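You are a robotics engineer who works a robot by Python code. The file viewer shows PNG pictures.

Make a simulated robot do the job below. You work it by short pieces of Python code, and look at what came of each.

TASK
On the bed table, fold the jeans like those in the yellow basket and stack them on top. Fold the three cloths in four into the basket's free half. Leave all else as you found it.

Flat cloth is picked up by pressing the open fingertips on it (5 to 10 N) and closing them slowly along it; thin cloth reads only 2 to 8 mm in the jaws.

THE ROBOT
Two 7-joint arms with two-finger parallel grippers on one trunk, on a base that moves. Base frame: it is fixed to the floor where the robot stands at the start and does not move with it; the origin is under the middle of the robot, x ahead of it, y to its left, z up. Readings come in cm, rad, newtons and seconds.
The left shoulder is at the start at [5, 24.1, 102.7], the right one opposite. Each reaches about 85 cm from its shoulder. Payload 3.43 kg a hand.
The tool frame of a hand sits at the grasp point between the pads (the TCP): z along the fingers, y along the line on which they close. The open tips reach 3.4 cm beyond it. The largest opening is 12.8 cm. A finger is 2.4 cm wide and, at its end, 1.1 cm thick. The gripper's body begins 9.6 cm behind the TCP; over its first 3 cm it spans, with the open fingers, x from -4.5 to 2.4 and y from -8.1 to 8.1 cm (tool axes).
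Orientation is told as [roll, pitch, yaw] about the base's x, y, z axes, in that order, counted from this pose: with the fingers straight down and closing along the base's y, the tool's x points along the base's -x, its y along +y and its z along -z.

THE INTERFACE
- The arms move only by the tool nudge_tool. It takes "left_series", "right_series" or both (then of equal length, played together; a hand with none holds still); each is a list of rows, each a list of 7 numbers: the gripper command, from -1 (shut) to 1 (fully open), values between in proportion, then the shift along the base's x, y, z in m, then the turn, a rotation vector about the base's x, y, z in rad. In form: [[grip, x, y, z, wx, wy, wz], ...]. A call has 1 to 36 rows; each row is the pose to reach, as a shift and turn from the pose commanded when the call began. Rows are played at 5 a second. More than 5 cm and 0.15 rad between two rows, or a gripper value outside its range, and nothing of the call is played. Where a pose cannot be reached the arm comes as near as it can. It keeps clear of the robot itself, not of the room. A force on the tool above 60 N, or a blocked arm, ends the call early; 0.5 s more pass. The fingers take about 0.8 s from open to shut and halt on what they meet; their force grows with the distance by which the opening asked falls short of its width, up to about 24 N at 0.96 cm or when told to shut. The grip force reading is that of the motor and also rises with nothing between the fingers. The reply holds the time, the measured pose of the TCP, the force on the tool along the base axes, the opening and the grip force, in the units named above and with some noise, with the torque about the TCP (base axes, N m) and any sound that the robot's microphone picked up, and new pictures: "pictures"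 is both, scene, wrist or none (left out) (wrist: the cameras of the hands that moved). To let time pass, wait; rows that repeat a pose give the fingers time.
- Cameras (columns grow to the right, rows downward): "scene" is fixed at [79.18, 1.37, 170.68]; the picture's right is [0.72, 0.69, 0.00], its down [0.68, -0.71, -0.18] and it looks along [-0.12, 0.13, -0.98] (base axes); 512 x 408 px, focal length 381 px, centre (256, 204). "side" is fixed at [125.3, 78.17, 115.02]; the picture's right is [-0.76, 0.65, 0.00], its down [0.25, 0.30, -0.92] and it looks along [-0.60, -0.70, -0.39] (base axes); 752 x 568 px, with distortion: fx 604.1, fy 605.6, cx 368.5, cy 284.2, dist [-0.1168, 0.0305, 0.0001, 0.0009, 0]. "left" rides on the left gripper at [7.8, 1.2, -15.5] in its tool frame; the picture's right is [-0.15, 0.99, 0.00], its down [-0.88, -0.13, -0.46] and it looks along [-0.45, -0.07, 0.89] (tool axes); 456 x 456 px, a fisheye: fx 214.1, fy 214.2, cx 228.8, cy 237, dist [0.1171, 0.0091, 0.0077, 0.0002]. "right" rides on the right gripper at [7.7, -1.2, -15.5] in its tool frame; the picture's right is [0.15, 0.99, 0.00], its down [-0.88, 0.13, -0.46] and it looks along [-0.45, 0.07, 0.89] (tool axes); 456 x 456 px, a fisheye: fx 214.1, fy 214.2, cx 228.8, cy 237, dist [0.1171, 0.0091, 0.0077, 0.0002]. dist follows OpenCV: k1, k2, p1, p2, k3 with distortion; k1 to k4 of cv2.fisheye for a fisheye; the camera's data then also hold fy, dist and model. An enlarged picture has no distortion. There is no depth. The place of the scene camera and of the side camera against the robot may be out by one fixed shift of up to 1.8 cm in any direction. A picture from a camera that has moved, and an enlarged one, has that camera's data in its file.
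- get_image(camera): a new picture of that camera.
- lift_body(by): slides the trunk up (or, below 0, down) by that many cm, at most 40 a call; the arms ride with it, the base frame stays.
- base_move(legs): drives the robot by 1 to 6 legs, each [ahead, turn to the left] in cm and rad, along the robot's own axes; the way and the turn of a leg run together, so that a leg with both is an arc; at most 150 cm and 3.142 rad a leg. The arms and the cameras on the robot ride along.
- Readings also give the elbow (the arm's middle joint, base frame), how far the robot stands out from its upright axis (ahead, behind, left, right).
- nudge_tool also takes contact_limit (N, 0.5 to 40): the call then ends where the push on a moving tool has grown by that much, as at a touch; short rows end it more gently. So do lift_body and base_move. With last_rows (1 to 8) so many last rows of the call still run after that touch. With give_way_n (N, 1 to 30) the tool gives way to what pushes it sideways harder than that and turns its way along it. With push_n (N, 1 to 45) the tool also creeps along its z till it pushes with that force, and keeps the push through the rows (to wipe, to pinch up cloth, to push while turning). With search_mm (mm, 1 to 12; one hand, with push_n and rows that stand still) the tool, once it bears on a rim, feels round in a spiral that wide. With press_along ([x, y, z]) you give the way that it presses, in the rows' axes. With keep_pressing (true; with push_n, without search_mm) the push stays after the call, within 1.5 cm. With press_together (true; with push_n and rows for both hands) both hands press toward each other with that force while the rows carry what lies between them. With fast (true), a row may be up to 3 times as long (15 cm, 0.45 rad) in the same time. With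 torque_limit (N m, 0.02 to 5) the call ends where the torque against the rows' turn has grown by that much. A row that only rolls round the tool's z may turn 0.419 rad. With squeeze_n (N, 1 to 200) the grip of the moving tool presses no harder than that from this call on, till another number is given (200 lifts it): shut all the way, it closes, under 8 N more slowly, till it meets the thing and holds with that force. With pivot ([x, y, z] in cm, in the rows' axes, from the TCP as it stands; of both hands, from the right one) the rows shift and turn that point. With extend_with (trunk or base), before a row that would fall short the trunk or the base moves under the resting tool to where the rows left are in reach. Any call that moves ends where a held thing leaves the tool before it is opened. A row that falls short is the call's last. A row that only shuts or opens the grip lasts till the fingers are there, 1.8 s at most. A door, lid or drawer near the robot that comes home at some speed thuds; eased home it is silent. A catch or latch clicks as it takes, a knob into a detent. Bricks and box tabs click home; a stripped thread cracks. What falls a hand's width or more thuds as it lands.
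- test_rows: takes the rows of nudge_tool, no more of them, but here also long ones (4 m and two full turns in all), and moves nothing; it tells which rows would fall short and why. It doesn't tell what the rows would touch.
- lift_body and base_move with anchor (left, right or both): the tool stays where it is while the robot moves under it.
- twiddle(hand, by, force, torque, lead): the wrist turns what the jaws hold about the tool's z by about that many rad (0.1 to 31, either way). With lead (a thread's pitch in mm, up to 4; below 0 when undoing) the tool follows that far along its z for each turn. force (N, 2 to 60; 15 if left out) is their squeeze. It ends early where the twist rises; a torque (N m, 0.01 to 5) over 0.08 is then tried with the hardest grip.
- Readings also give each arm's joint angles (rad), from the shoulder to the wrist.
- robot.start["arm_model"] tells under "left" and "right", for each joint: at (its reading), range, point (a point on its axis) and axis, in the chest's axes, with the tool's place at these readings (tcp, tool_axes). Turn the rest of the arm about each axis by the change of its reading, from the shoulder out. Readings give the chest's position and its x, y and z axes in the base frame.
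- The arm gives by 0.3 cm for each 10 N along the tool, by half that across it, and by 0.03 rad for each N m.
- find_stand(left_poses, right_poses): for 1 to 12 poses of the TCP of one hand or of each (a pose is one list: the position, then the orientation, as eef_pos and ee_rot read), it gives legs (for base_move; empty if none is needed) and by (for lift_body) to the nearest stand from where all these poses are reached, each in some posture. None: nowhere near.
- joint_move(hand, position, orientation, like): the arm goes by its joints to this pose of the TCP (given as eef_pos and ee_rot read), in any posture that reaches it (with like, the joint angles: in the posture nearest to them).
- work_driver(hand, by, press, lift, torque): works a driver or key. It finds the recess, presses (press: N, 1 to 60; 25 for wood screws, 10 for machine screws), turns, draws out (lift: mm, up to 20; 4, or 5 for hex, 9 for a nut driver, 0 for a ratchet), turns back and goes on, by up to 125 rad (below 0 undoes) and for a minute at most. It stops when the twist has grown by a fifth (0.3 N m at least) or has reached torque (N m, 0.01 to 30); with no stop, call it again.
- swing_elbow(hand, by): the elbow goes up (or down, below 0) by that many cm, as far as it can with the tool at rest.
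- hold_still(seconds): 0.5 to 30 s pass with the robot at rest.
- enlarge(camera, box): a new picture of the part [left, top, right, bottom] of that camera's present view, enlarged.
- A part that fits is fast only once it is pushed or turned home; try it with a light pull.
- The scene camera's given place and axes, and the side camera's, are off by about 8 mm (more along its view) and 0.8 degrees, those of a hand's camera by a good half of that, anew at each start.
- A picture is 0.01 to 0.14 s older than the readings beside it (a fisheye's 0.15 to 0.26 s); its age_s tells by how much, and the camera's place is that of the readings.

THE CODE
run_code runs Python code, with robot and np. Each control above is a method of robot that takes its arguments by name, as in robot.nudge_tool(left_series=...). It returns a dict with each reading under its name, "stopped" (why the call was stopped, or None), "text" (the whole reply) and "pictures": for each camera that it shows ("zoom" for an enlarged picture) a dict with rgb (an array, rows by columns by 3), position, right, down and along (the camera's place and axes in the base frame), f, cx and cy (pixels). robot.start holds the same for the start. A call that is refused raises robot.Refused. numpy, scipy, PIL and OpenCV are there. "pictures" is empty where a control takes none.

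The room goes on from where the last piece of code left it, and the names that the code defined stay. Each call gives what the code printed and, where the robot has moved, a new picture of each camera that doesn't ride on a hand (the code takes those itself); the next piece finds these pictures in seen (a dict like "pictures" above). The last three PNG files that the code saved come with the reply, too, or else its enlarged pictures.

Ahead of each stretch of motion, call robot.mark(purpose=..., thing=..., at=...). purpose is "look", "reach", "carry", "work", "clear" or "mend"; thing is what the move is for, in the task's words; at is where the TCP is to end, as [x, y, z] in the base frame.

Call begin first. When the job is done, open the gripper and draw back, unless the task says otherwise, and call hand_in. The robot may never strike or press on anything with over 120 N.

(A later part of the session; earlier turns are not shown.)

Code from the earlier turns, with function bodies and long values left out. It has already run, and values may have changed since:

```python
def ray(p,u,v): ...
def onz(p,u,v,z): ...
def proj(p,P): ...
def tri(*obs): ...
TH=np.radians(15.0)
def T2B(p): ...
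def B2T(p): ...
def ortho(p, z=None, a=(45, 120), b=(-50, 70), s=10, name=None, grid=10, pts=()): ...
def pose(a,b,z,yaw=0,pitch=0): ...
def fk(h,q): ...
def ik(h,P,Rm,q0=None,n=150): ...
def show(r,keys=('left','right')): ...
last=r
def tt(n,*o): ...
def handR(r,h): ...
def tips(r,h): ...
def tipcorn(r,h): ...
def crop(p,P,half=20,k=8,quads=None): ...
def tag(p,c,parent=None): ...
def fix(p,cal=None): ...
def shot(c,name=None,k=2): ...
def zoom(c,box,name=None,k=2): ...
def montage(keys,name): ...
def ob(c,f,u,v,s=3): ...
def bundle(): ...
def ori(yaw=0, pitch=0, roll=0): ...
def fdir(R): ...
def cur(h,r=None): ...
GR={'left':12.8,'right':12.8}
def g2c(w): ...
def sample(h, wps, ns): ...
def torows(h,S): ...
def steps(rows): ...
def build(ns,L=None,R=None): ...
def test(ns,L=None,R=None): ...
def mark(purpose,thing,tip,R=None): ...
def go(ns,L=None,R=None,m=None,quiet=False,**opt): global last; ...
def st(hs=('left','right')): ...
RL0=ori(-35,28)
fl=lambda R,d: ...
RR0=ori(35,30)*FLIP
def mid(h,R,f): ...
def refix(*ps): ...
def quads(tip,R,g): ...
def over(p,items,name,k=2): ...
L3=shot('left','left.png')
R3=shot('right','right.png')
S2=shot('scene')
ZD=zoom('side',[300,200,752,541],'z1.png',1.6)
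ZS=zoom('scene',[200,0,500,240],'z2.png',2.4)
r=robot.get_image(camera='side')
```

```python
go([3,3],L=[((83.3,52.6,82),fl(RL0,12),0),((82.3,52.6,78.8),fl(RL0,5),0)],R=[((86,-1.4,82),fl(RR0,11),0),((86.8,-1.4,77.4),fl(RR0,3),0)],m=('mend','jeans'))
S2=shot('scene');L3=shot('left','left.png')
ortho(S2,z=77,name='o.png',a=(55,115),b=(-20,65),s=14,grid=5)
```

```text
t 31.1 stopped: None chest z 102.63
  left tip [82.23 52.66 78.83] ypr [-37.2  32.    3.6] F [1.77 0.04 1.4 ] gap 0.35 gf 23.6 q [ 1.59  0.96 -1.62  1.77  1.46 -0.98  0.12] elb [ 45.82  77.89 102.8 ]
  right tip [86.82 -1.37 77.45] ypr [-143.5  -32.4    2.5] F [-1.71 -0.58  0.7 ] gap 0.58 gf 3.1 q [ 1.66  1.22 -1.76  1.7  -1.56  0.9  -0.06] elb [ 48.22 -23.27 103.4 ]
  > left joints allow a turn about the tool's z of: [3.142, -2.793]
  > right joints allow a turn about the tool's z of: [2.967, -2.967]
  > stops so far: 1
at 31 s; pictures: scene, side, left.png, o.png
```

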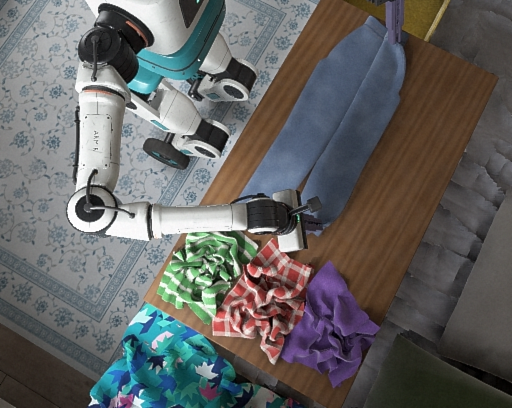

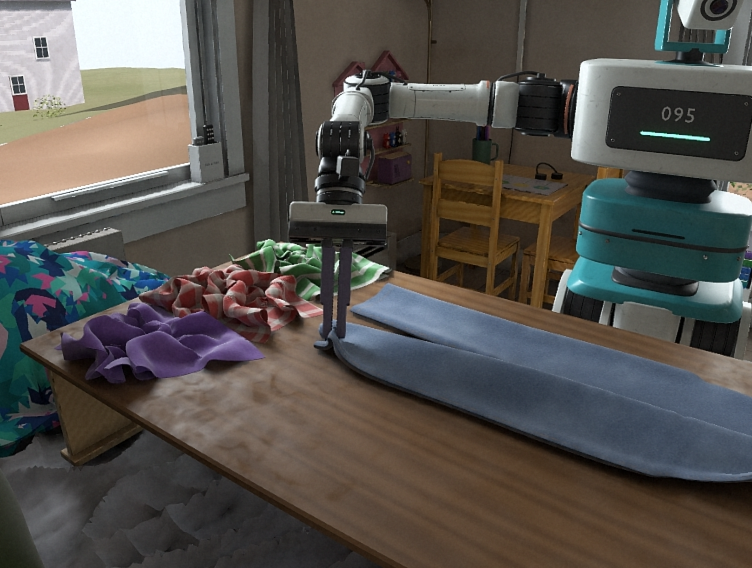

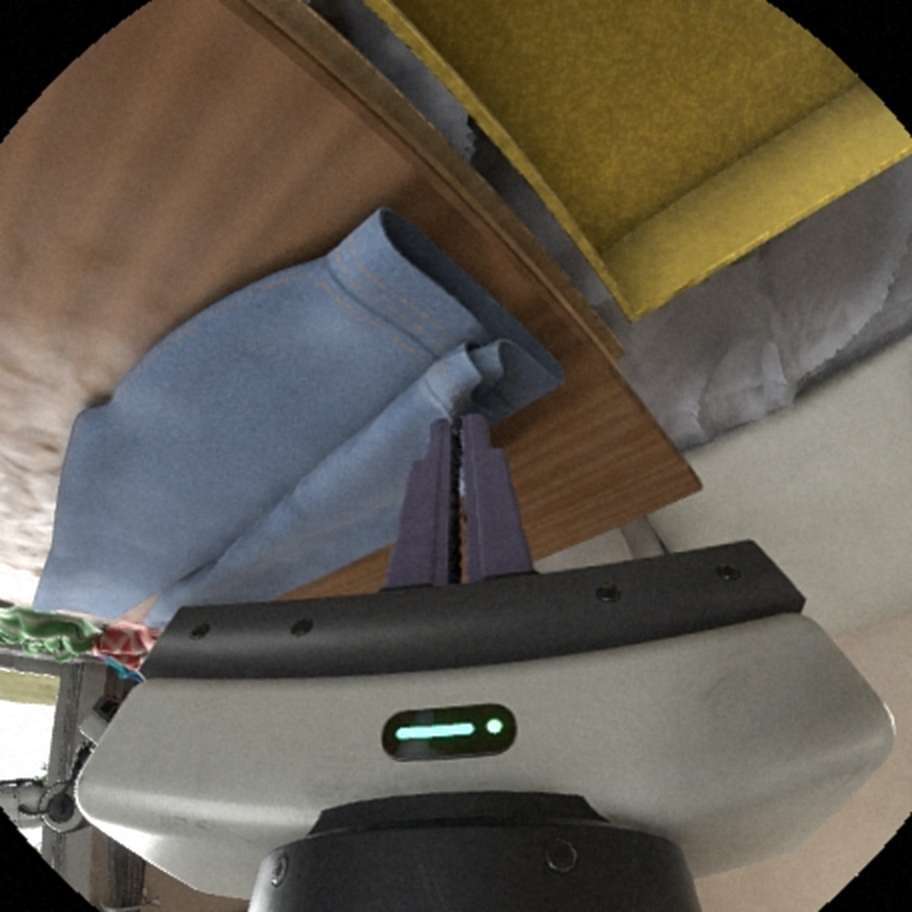

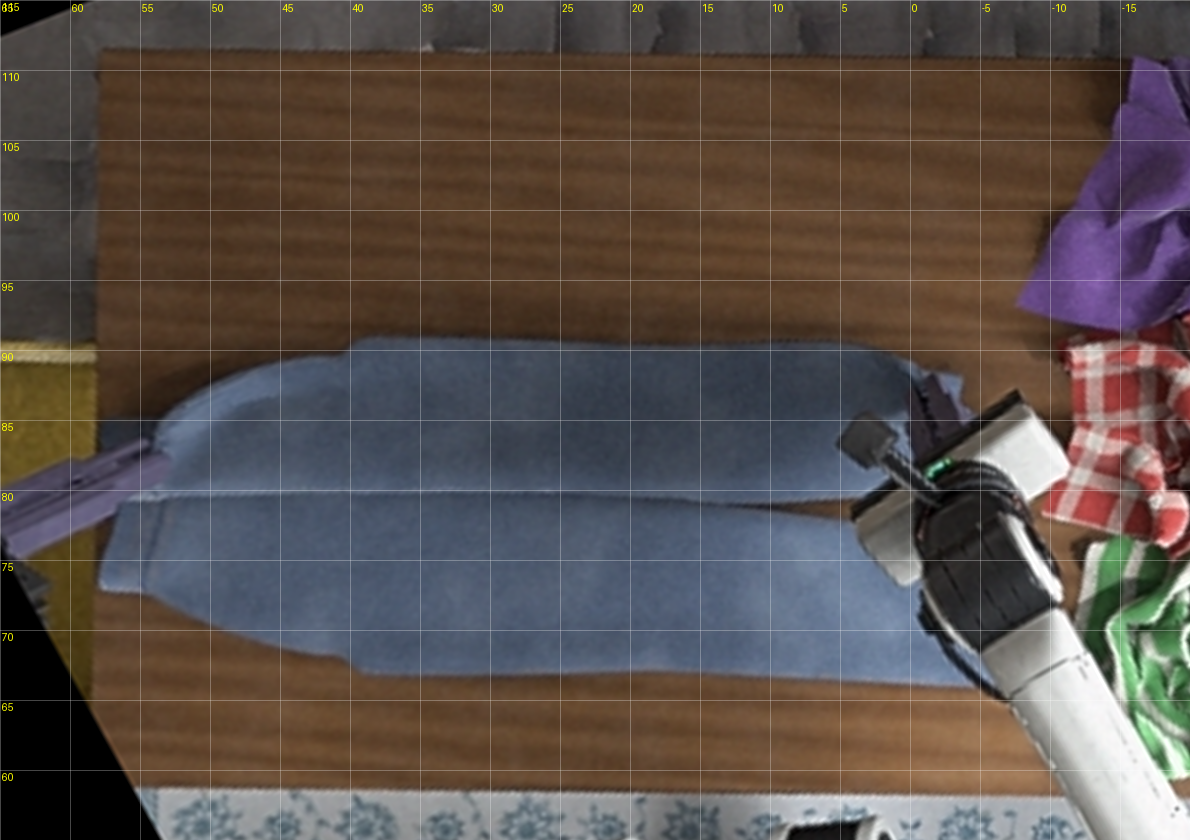

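```python
RL1=ori(-90,0);RR1=ori(-90,0)
RL1=fl(RL1,5)
W=dict(L=[(None,None,4),((82,52.6,83),None,5),((86.5,45,84),RL1,5)],R=[(None,None,4),((86.6,-1.6,81.5),None,5),((88.5,2,82),RR1,5)])
test([3,2,9],**W)
go([3,2,9],**W,m=('mend','jeans'))
S2=shot('scene');L3=shot('left','left.png');R3=shot('right','right.png')
ortho(S2,z=77,name='o.png',a=(55,115),b=(-20,65),s=14,grid=5)
```

```text
{'left_series': (np.float64(2.15), 0.118), 'right_series': (np.float64(2.06), 0.121)}
every row is in reach
t 34.8 stopped: None chest z 102.66
  left tip [86.48 45.   83.99] ypr [-90.   -0.    4.7] F [1.59 0.92 0.2 ] gap 4.96 gf 0.1 q [ 1.76  0.23 -1.65  0.91  1.69 -1.58 -0.99] elb [ 58.28  59.86 108.1 ]
  right tip [88.47  1.97 81.97] ypr [-90.2  -0.2   0. ] F [-1.87  1.54  2.2 ] gap 5.02 gf 0.0 q [ 1.76  0.61 -1.73  0.98 -1.41  1.61 -1.11] elb [ 60.77  -9.66 107.3 ]
  > left joints allow a turn about the tool's z of: [1.92, -4.014]
  > right joints allow a turn about the tool's z of: [4.189, -1.745]
  > stops so far: 1
at 35 s; pictures: scene, side, left.png, right.png, o.png
```

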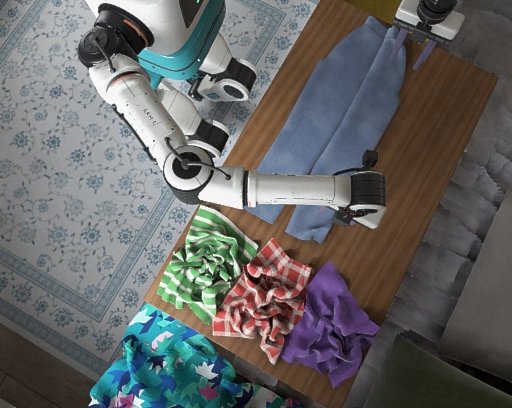

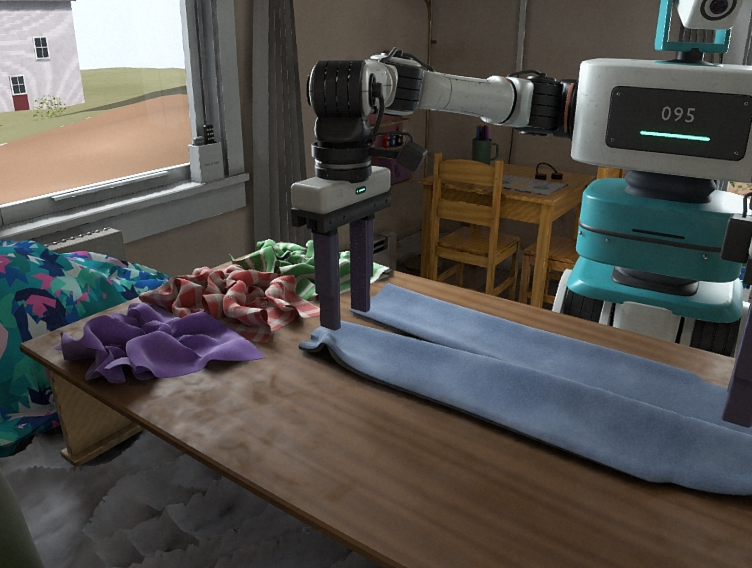

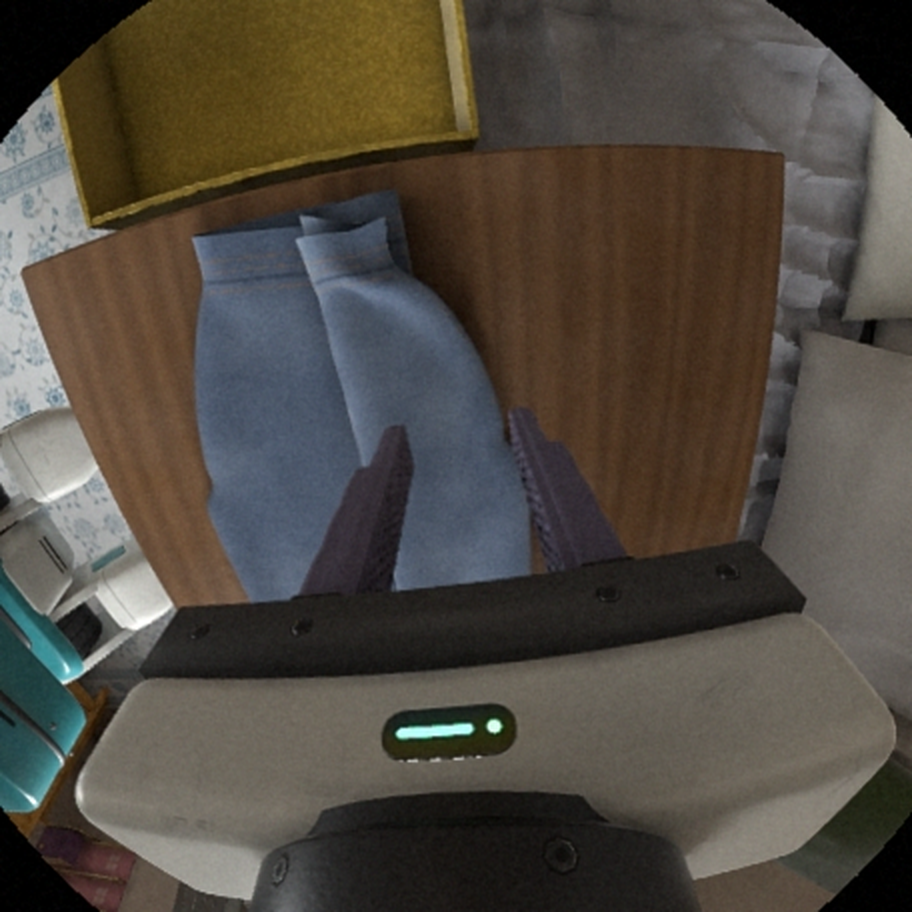

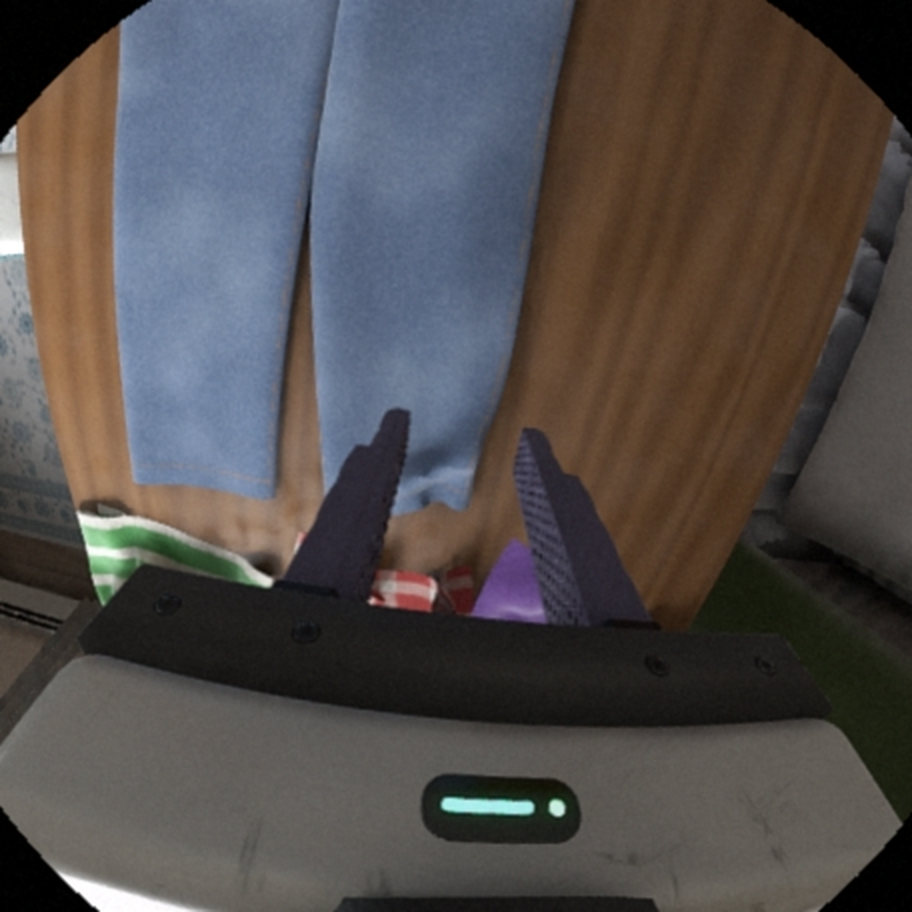

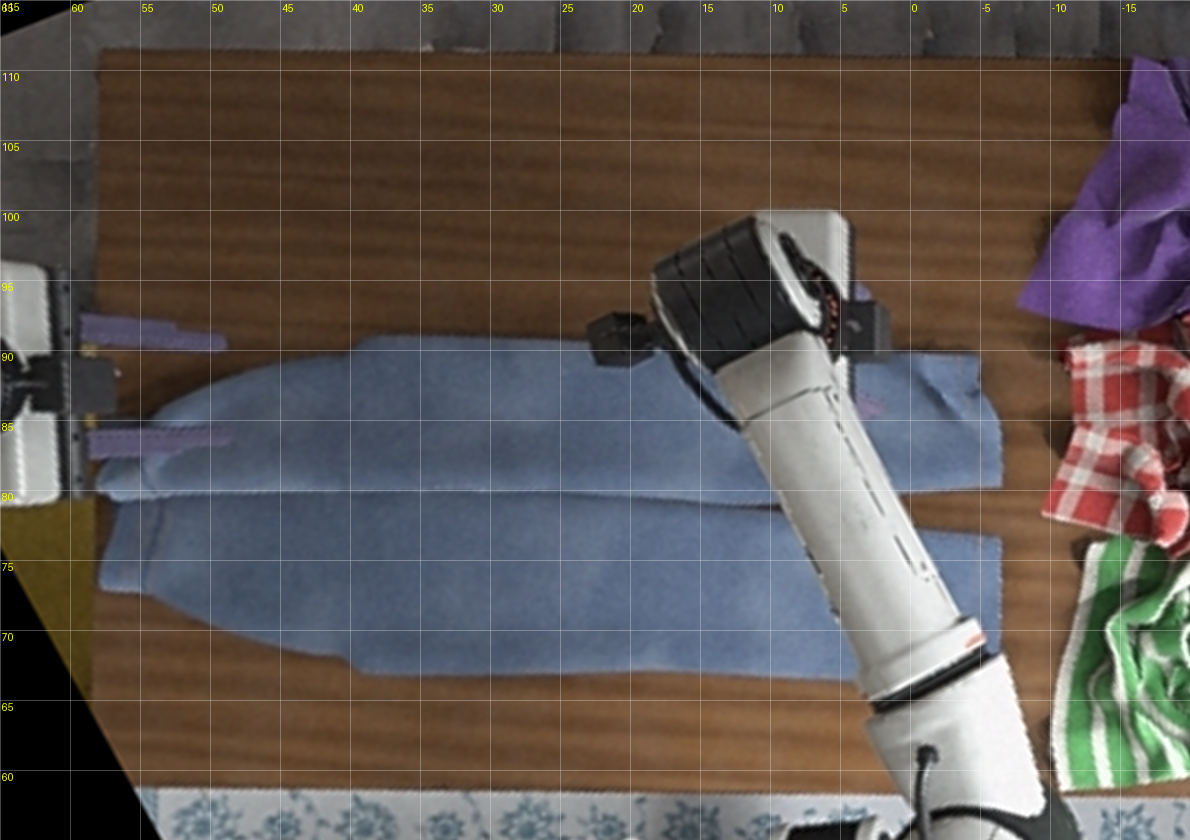

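```python
ortho(L3,z=76.5,name='o.png',a=(68,100),b=(30,62),s=28,grid=2)
ortho(R3,z=76.5,name='o2.png',a=(62,100),b=(-12,20),s=26,grid=2)
test([4],L=[((88.2,44,76.5),fl(ori(-90),3),4)],R=[((89.3,3,76.5),RR1,4)]);
```

```text
{'left_series': (np.float64(1.94), 0.007), 'right_series': (np.float64(1.41), 0.001)}
every row is in reach
at 35 s; pictures: scene, side, o.png, o2.png
```

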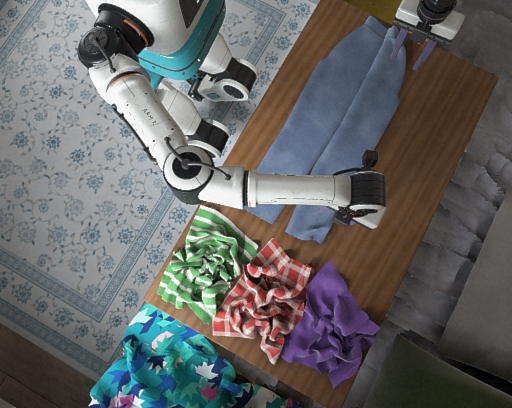

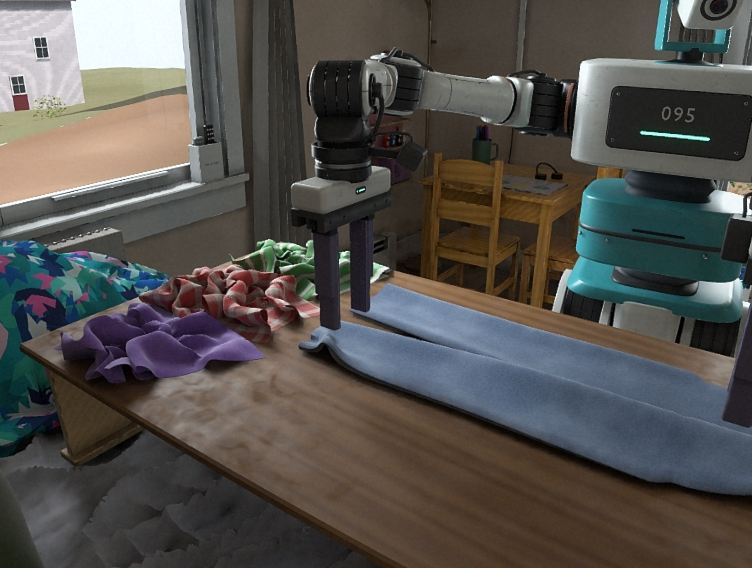

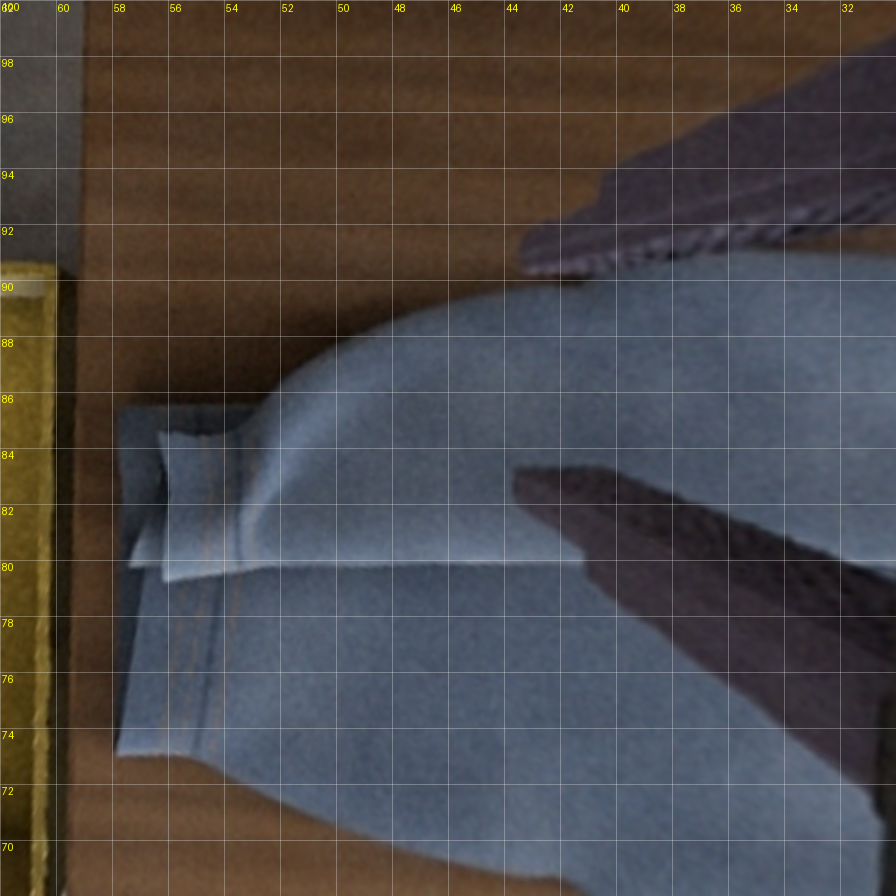

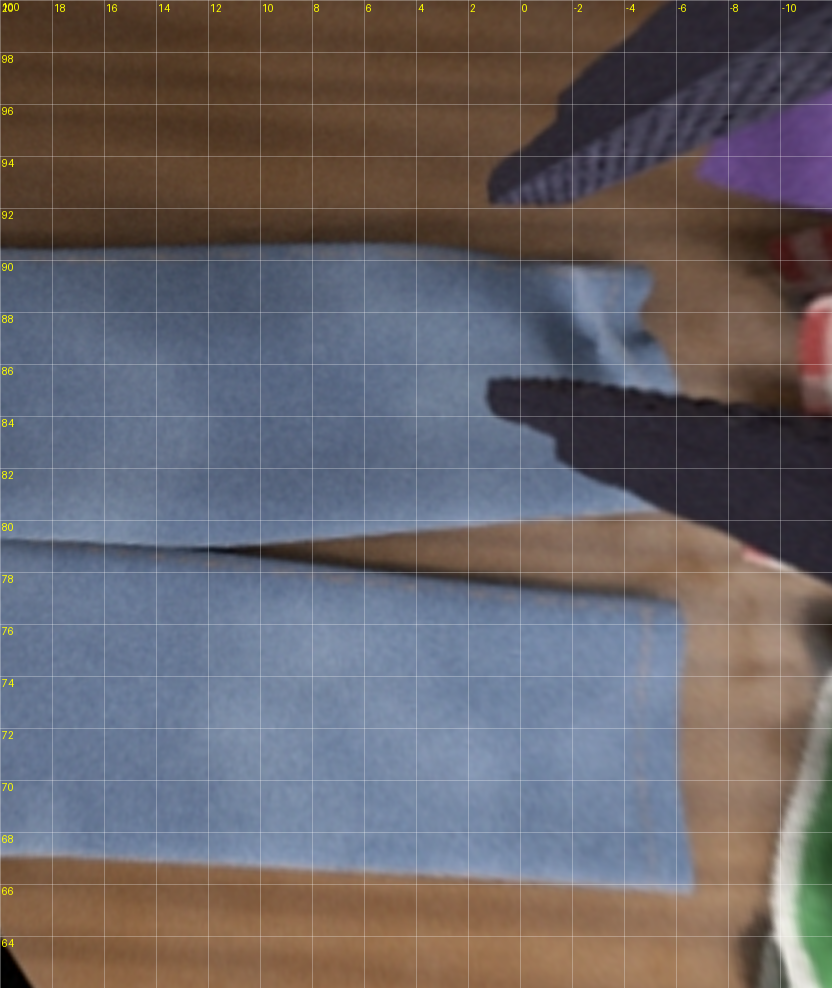

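```python
RL1=fl(ori(-92),2)
go([5],L=[((88.65,44,76.5),RL1,3.6)],R=[((89.5,3.5,76.4),RR1,3.6)],m=('reach','jeans'),quiet=True)
st()
pl,_=cur('left');pr,_=cur('right')
go([3,6,1],L=[(None,None,None),(pl+[-1.4,0,0],None,0),(None,None,0)],R=[(None,None,None),(pr+[-1.4,0,0],None,0),(None,None,0)],push_n=7,press_along=[0,0,-1])
ZL=zoom('left',[150,130,310,290],'z1.png');ZR=zoom('right',[150,140,310,300],'z2.png');zoom('side',[290,290,450,410],'z3.png',1.3);
```

```text
t 36.2 stopped: None chest z 102.67
  left tip [88.69 44.05 76.52] ypr [-92.   -0.    2.5] F [ 0.35 -0.61  1.6 ] gap 3.57 gf 0.0 q [ 1.61  0.08 -1.65  0.62  1.64 -1.52 -1.16] elb [ 59.66  55.35 103.7 ]
  right tip [89.51  3.45 76.34] ypr [-90.2   0.3   0.1] F [0.54 0.48 1.5 ] gap 3.62 gf 0.1 q [ 1.66  0.55 -1.74  0.94 -1.44  1.52 -1.1 ] elb [ 61.82  -8.07 104.7 ]
  > left joints allow a turn about the tool's z of: [1.745, -4.189]
  > right joints allow a turn about the tool's z of: [4.189, -1.745]
  > stops so far: 1
t 38.4 stopped: None chest z 102.67
  left tip [87.37 44.01 75.88] ypr [-92.   -0.1   2.5] F [2.99 0.34 6.8 ] gap 0.0 gf 12.2 q [ 1.6   0.15 -1.65  0.77  1.62 -1.5  -1.07] elb [ 59.37  57.39 103.5 ]
  right tip [88.18  3.57 76.01] ypr [-90.3   0.1   0.7] F [1.1  0.22 7.  ] gap 0.41 gf 19.8 q [ 1.66  0.61 -1.74  1.06 -1.45  1.49 -1.04] elb [ 61.06  -9.74 104.7 ]
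  > left joints allow a turn about the tool's z of: [1.92, -4.014]
  > right joints allow a turn about the tool's z of: [4.014, -1.92]
  > stops so far: 1
at 38 s; pictures: scene, side, z1.png, z2.png, z3.png
```

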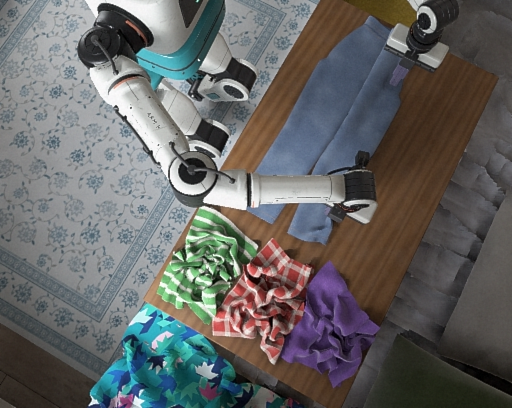

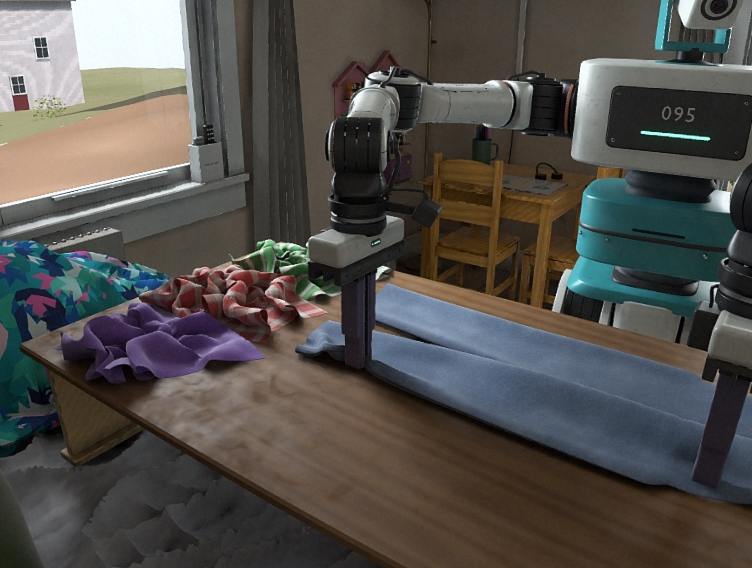

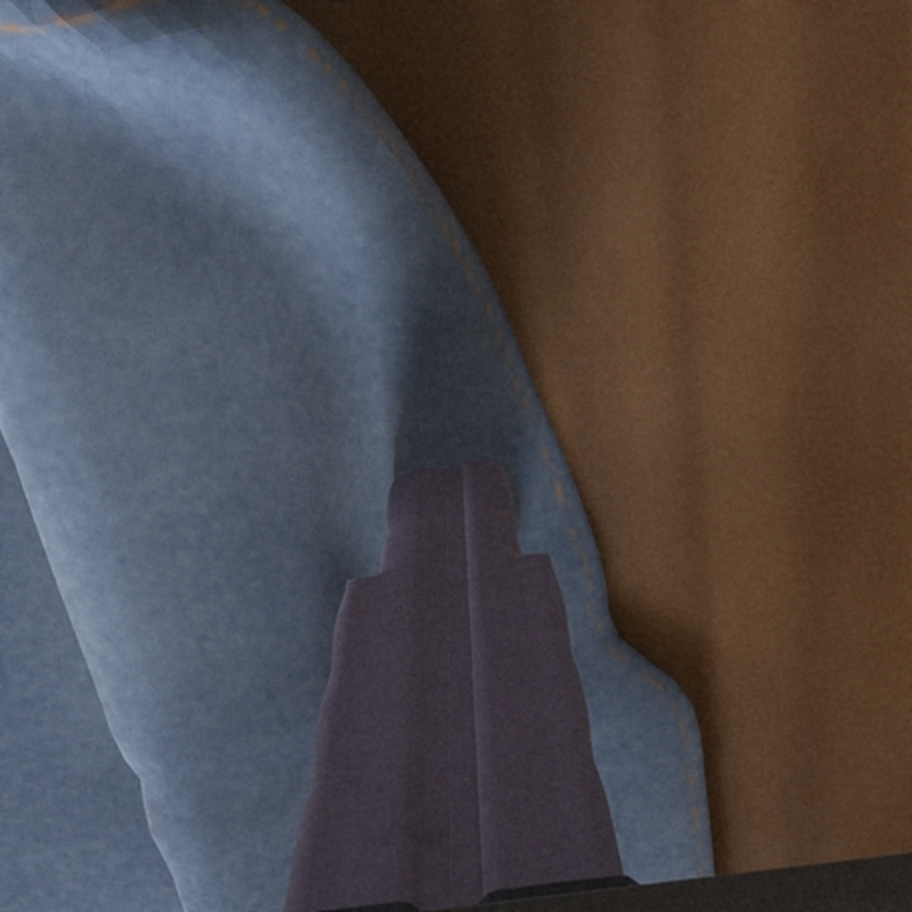

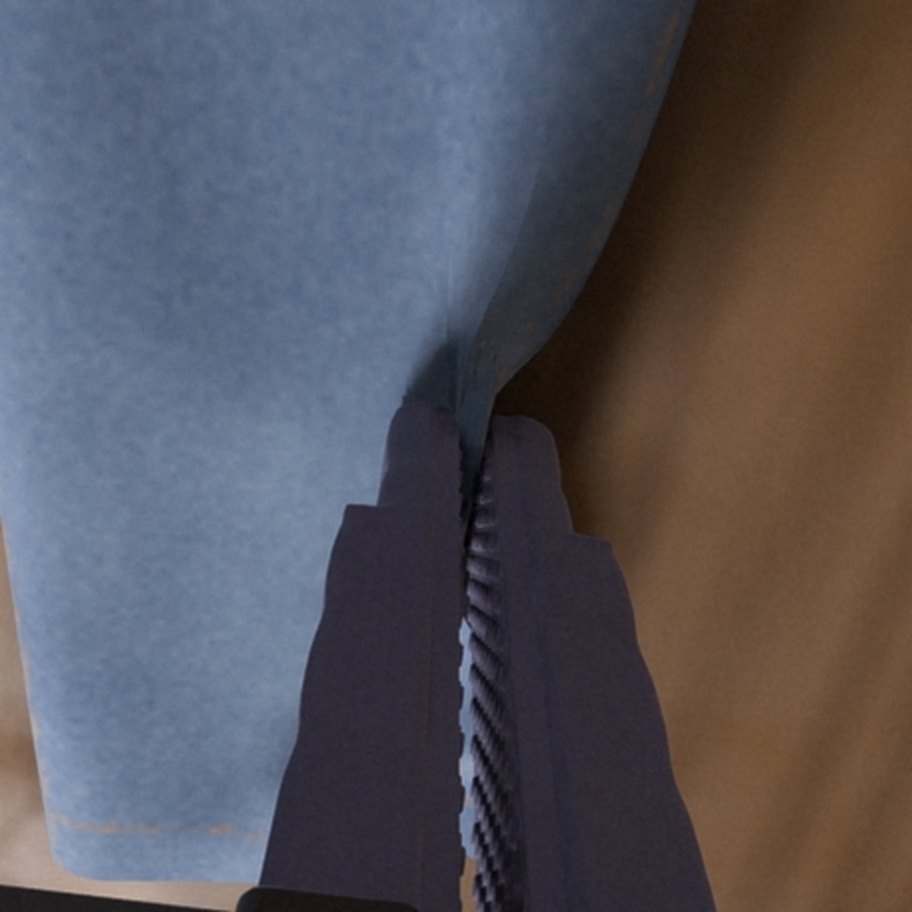

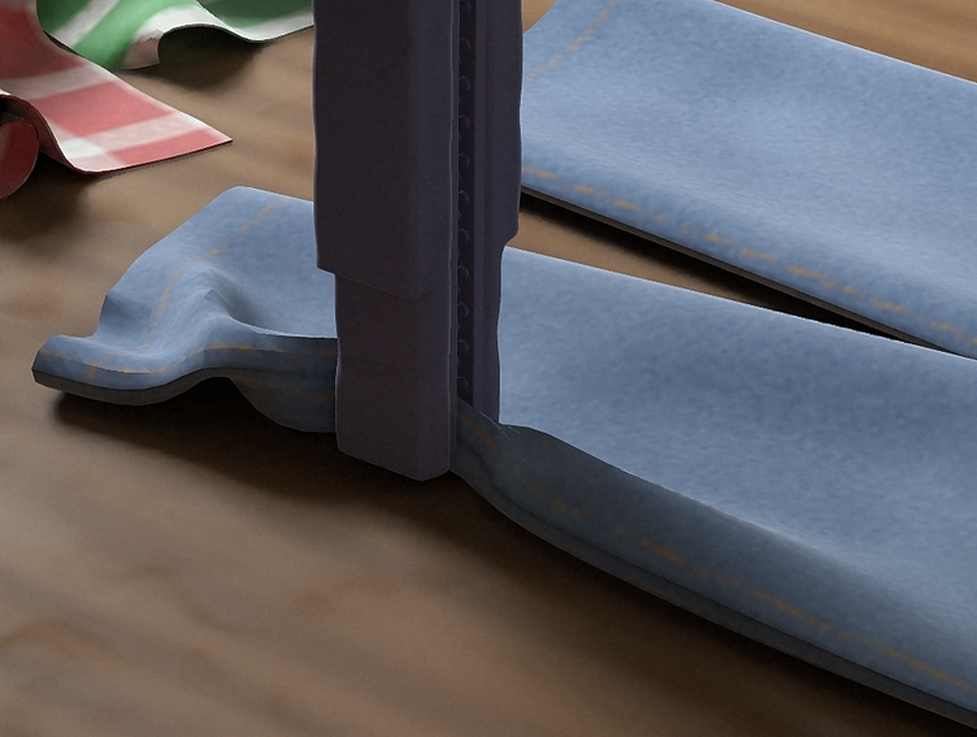

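```python
RL1=fl(ori(-92),-4)
test([2,3,2],L=[((87.5,44,77.7),None,1.0),((88.8,44,77.9),RL1,3.9),((88.8,44,76.3),RL1,3.9)])
go([2,3,2],L=[((87.5,44,77.7),None,1.0),((88.8,44,77.9),RL1,3.9),((88.8,44,76.2),RL1,3.9)],m=('mend','jeans'))
ZL=zoom('left',[150,130,310,290],'z1.png');zoom('side',[632,420,752,540],'z3.png',1.3);
```

```text
{'left_series': (np.float64(1.19), 0.038)}
left hand would fall short: row 5, 6, 7 (row 5: the arm is stretched; short by 0.5 cm and 0.035 rad; no clear posture reaches the last pose from here; it does with the base 10.0 cm ahead and 0.0 to the left; it does with the tool turned by [0.052, -0.262, 0.0] rad about the base axes; with extend_with the robot looks for a place from which the rows are in reach)
t 39.8 stopped: None chest z 102.64
  left tip [88.41 44.02 77.55] ypr [-91.9  -0.   -1.9] F [0.27 1.38 1.3 ] gap 3.92 gf 0.0 q [ 1.61 -0.13 -1.63  0.18  1.65 -1.63 -1.38] elb [ 59.64  48.72 103.6 ]
  > left hand out of reach, approached as far as the arm can: row 5 (row 5: the arm is stretched; short by 0.5 cm and 0.035 rad)
  > left joints allow a turn about the tool's z of: [1.571, -4.363]
  > stops so far: 1
at 40 s; pictures: scene, side, z1.png, z3.png
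```

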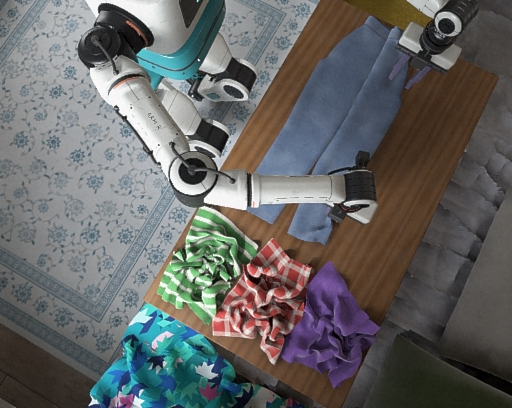

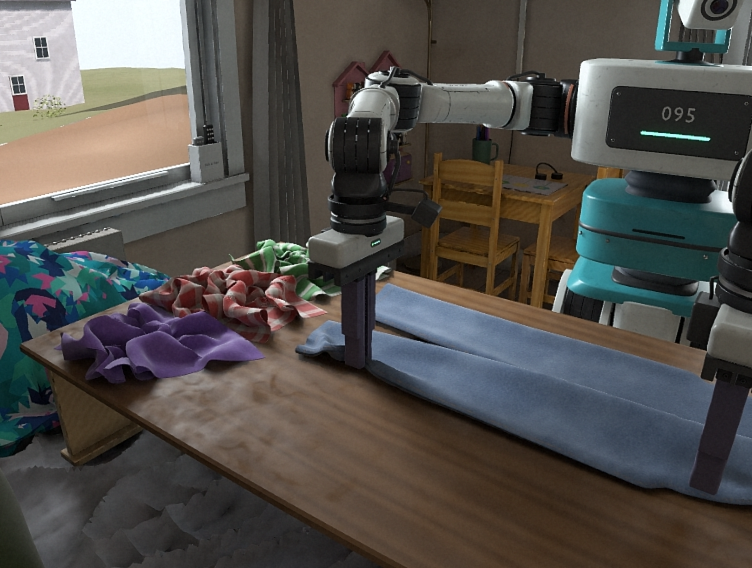

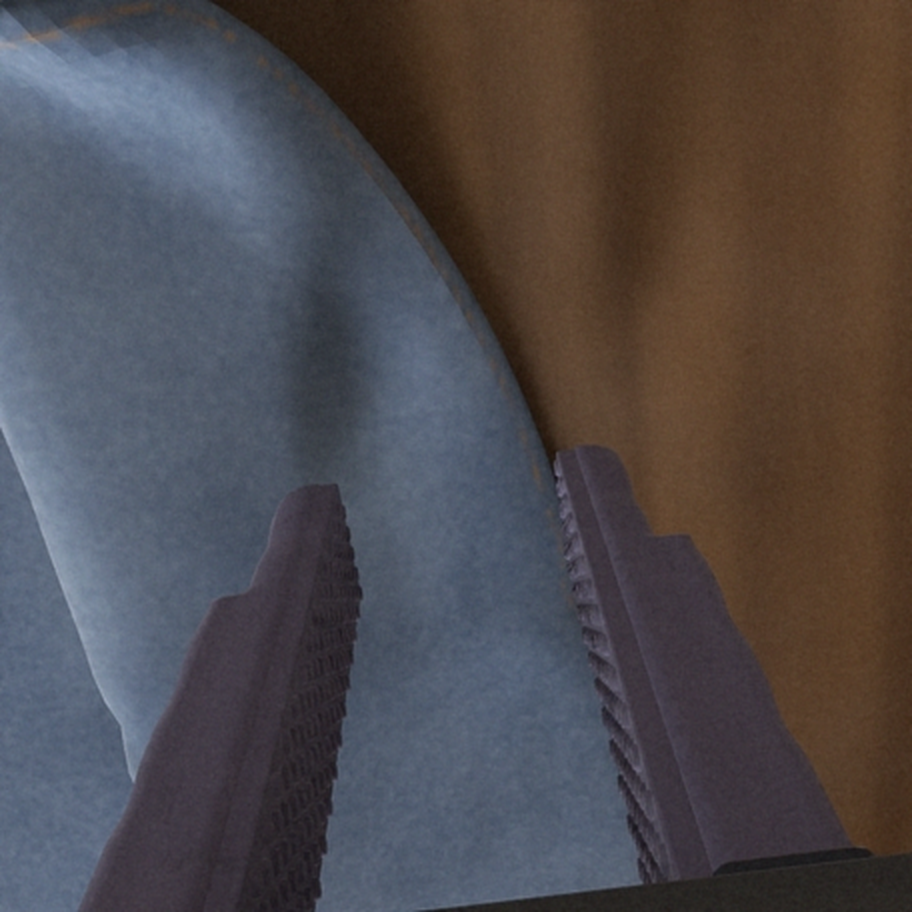

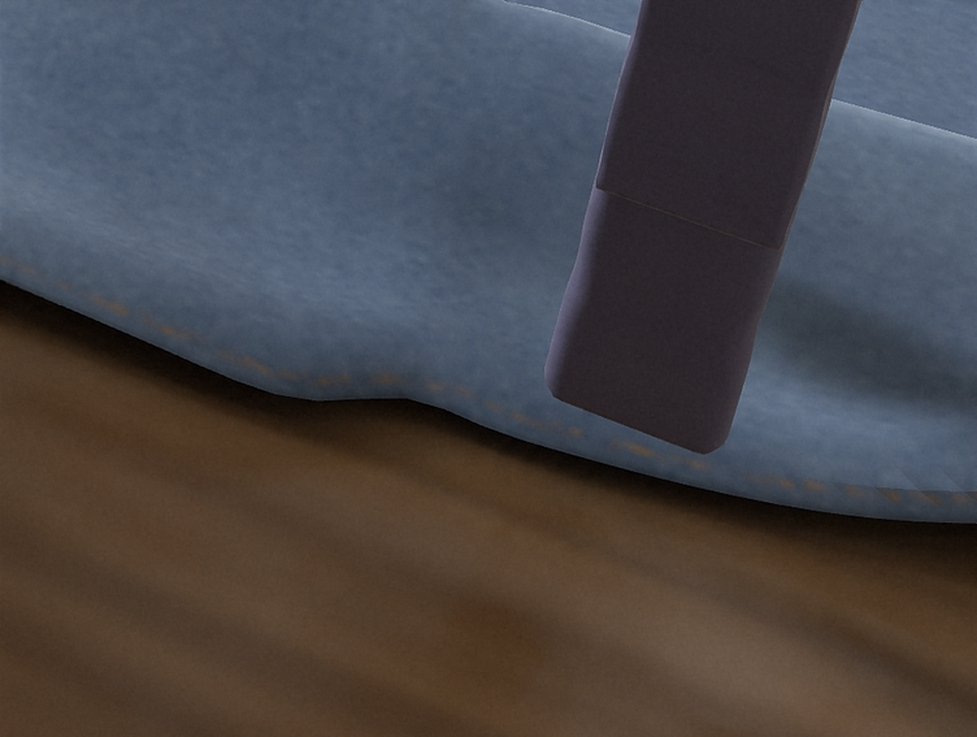

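```python
def go(ns,L=None,R=None,m=None,quiet=False,check=True,**opt):
    global last
    kw,SS=build(ns,L,R)
    if check:
        t=robot.test_rows(**kw)['text']
        if 'every row is in reach' not in t: raise RuntimeError(t)
    if m:
        h=m[2] if len(m)>2 else list(SS)[0]; mark(m[0],m[1],SS[h][-1][0],SS[h][-1][1])
    r=robot.nudge_tool(**kw,**opt);last=r
    for h in SS: GR[h]=SS[h][-1][2]
    if not quiet: st(list(SS))
    return r
def st(hs=('left','right')):
    r=last;print('t',r['time'],'stopped:',r['stopped'],'chest z',r['chest position'][2])
    for h in hs:
        p,R=cur(h);e=R.as_euler('ZYX',degrees=True)
        print(' ',h,'tip',p,'ypr',np.round([e[0],-e[1],e[2]],1),'F',B2T(r[h+'_wrist_force']),'gap',r[h+'_finger_gap'],'gf',r[h+'_grip_force'],'q',np.array(r[h+'_joint angles']),'elb',B2T(r[h+'_elbow']))
    std=('time','left_','right_','trunk travel','robot x','stands out','chest ','left joints','right joints','stops so')
    for l in r['text'].split('\n'):
        if l and not l.startswith(std): print('  >',l)
mark('mend','jeans',(88.4,44,77.5))
last=robot.base_move(legs=[[0,-0.11]],anchor='both');st();print(B2T(last['chest position']),last['robot x, y, heading'][2]-TH)
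test([3],L=[((88.8,44,76.0),RL1,3.9)]);
```

```text
t 41.7 stopped: None chest z 102.64
  left tip [88.38 43.9  77.56] ypr [-92.   -0.   -1.9] F [ 1.09 -1.33 -0.7 ] gap 3.92 gf 0.1 q [ 1.61  0.25 -1.6   0.74  1.63 -1.62 -1.1 ] elb [ 62.08  56.66 103.9 ]
  right tip [88.08  3.18 76.  ] ypr [-90.2   0.5   0.1] F [-2.8  -2.35  5.5 ] gap 0.41 gf 19.3 q [ 1.64  0.38 -1.72  0.82 -1.45  1.52 -1.15] elb [ 59.87  -6.83 104.3 ]
[ 25.97  27.5  102.64] -0.022799387799149418
{'left_series': (np.float64(0.55), 0.012)}
every row is in reach
at 42 s; pictures: scene, side
```

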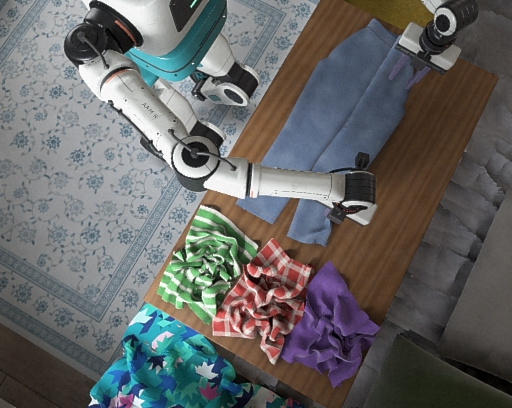

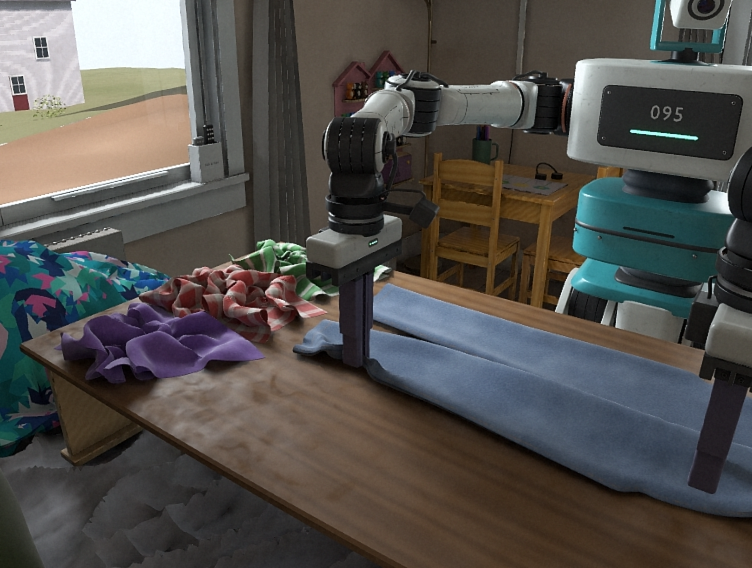

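```python
S2=shot('scene');L3=shot('left','left.png')
ortho(S2,z=76.5,name='o.png',a=(55,105),b=(-20,65),s=14,grid=5)
ortho(L3,z=76.5,name='o2.png',a=(66,100),b=(30,62),s=28,grid=2)
```

```text
at 42 s; pictures: left.png, o.png, o2.png
```

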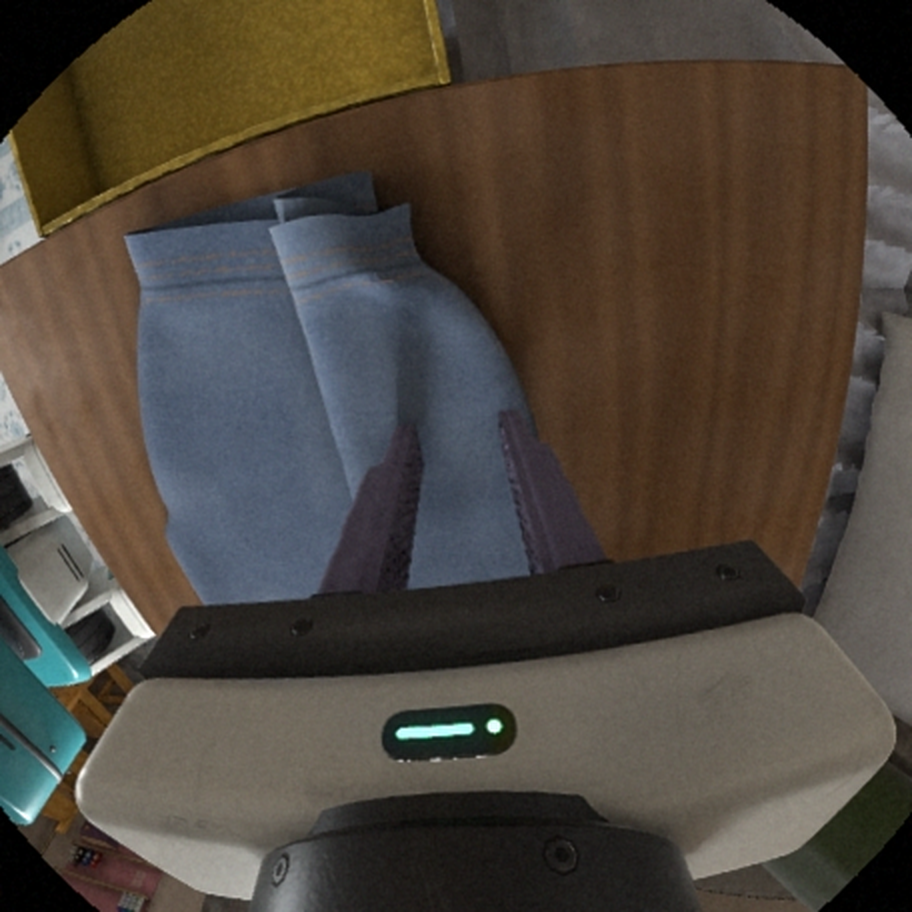

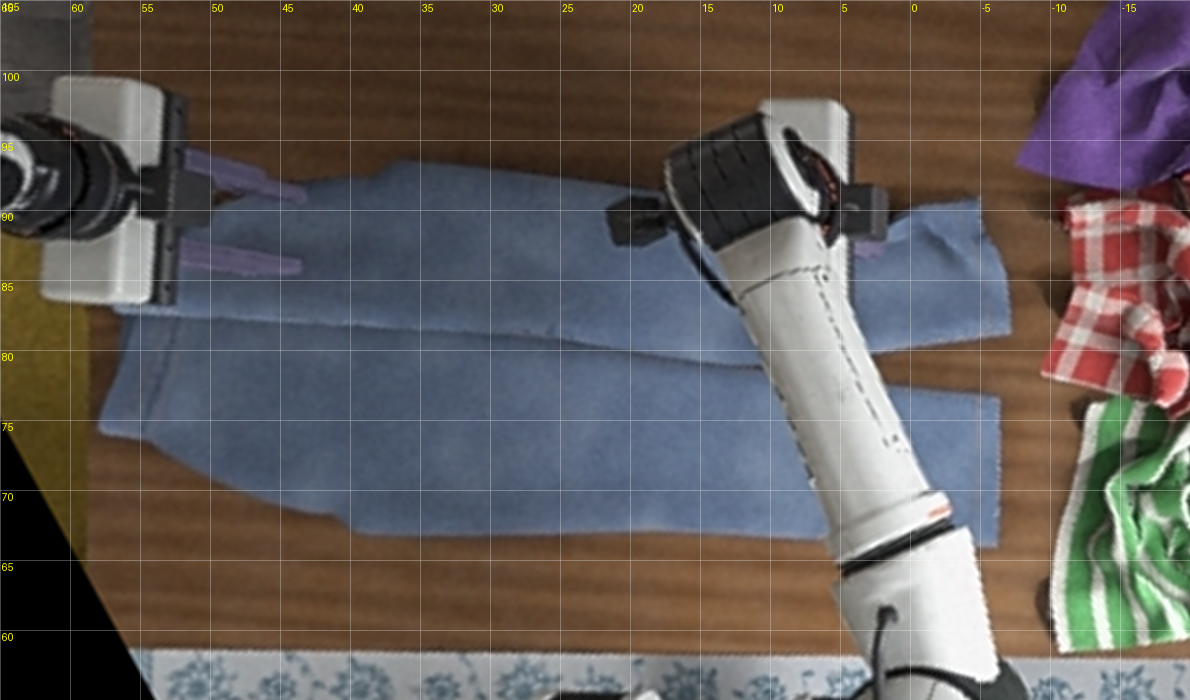

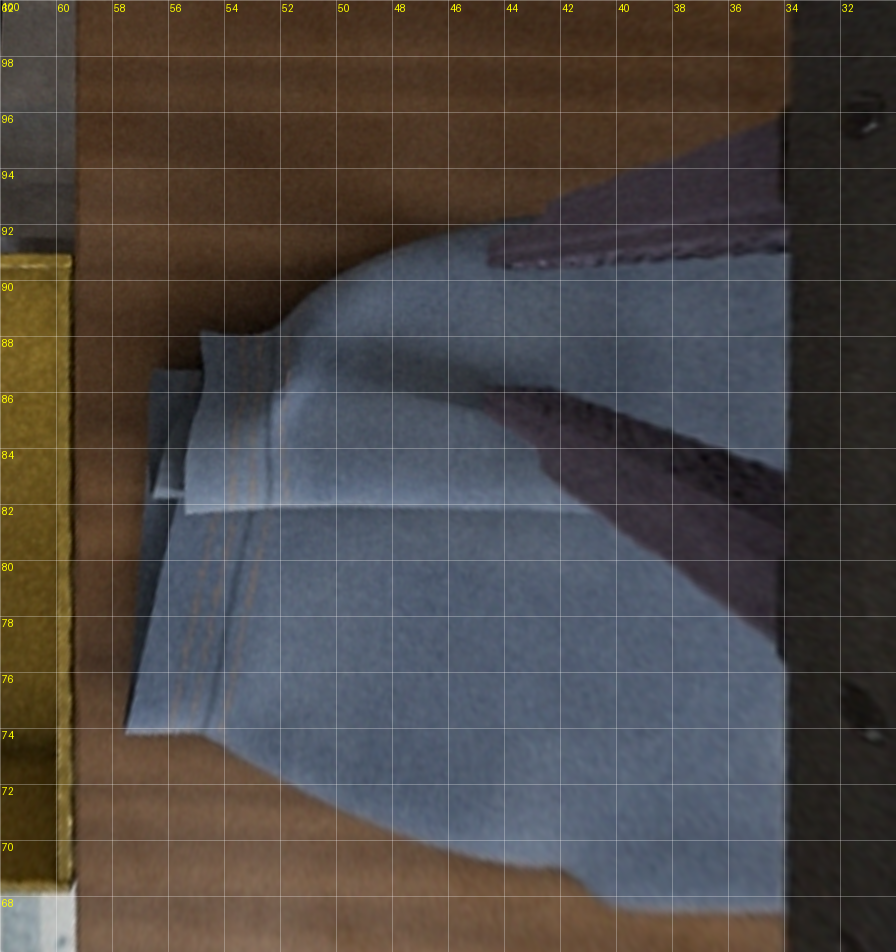

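```python
RL1=fl(ori(-92),-0.5)
go([3],L=[((89.4,44,76.3),RL1,3.4)],m=('mend','jeans'),quiet=True)
pl,_=cur('left')
go([3,6,1],L=[(None,None,None),(pl+[-1.2,0,0],None,0),(None,None,0)],push_n=8,press_along=[0,0,-1])
ZL=zoom('left',[150,130,310,290],'z1.png');zoom('side',[632,420,752,540],'z3.png',1.3);
```

```text
t 50.2 stopped: None chest z 102.65
  left tip [88.41 43.98 75.92] ypr [-91.9   0.3  -0.2] F [ 2.68 -0.82  7.8 ] gap 0.7 gf 3.9 q [ 1.58  0.29 -1.59  0.82  1.6  -1.57 -1.06] elb [ 61.91  57.95 103.  ]
at 50 s; pictures: scene, side, z1.png, z3.png
```

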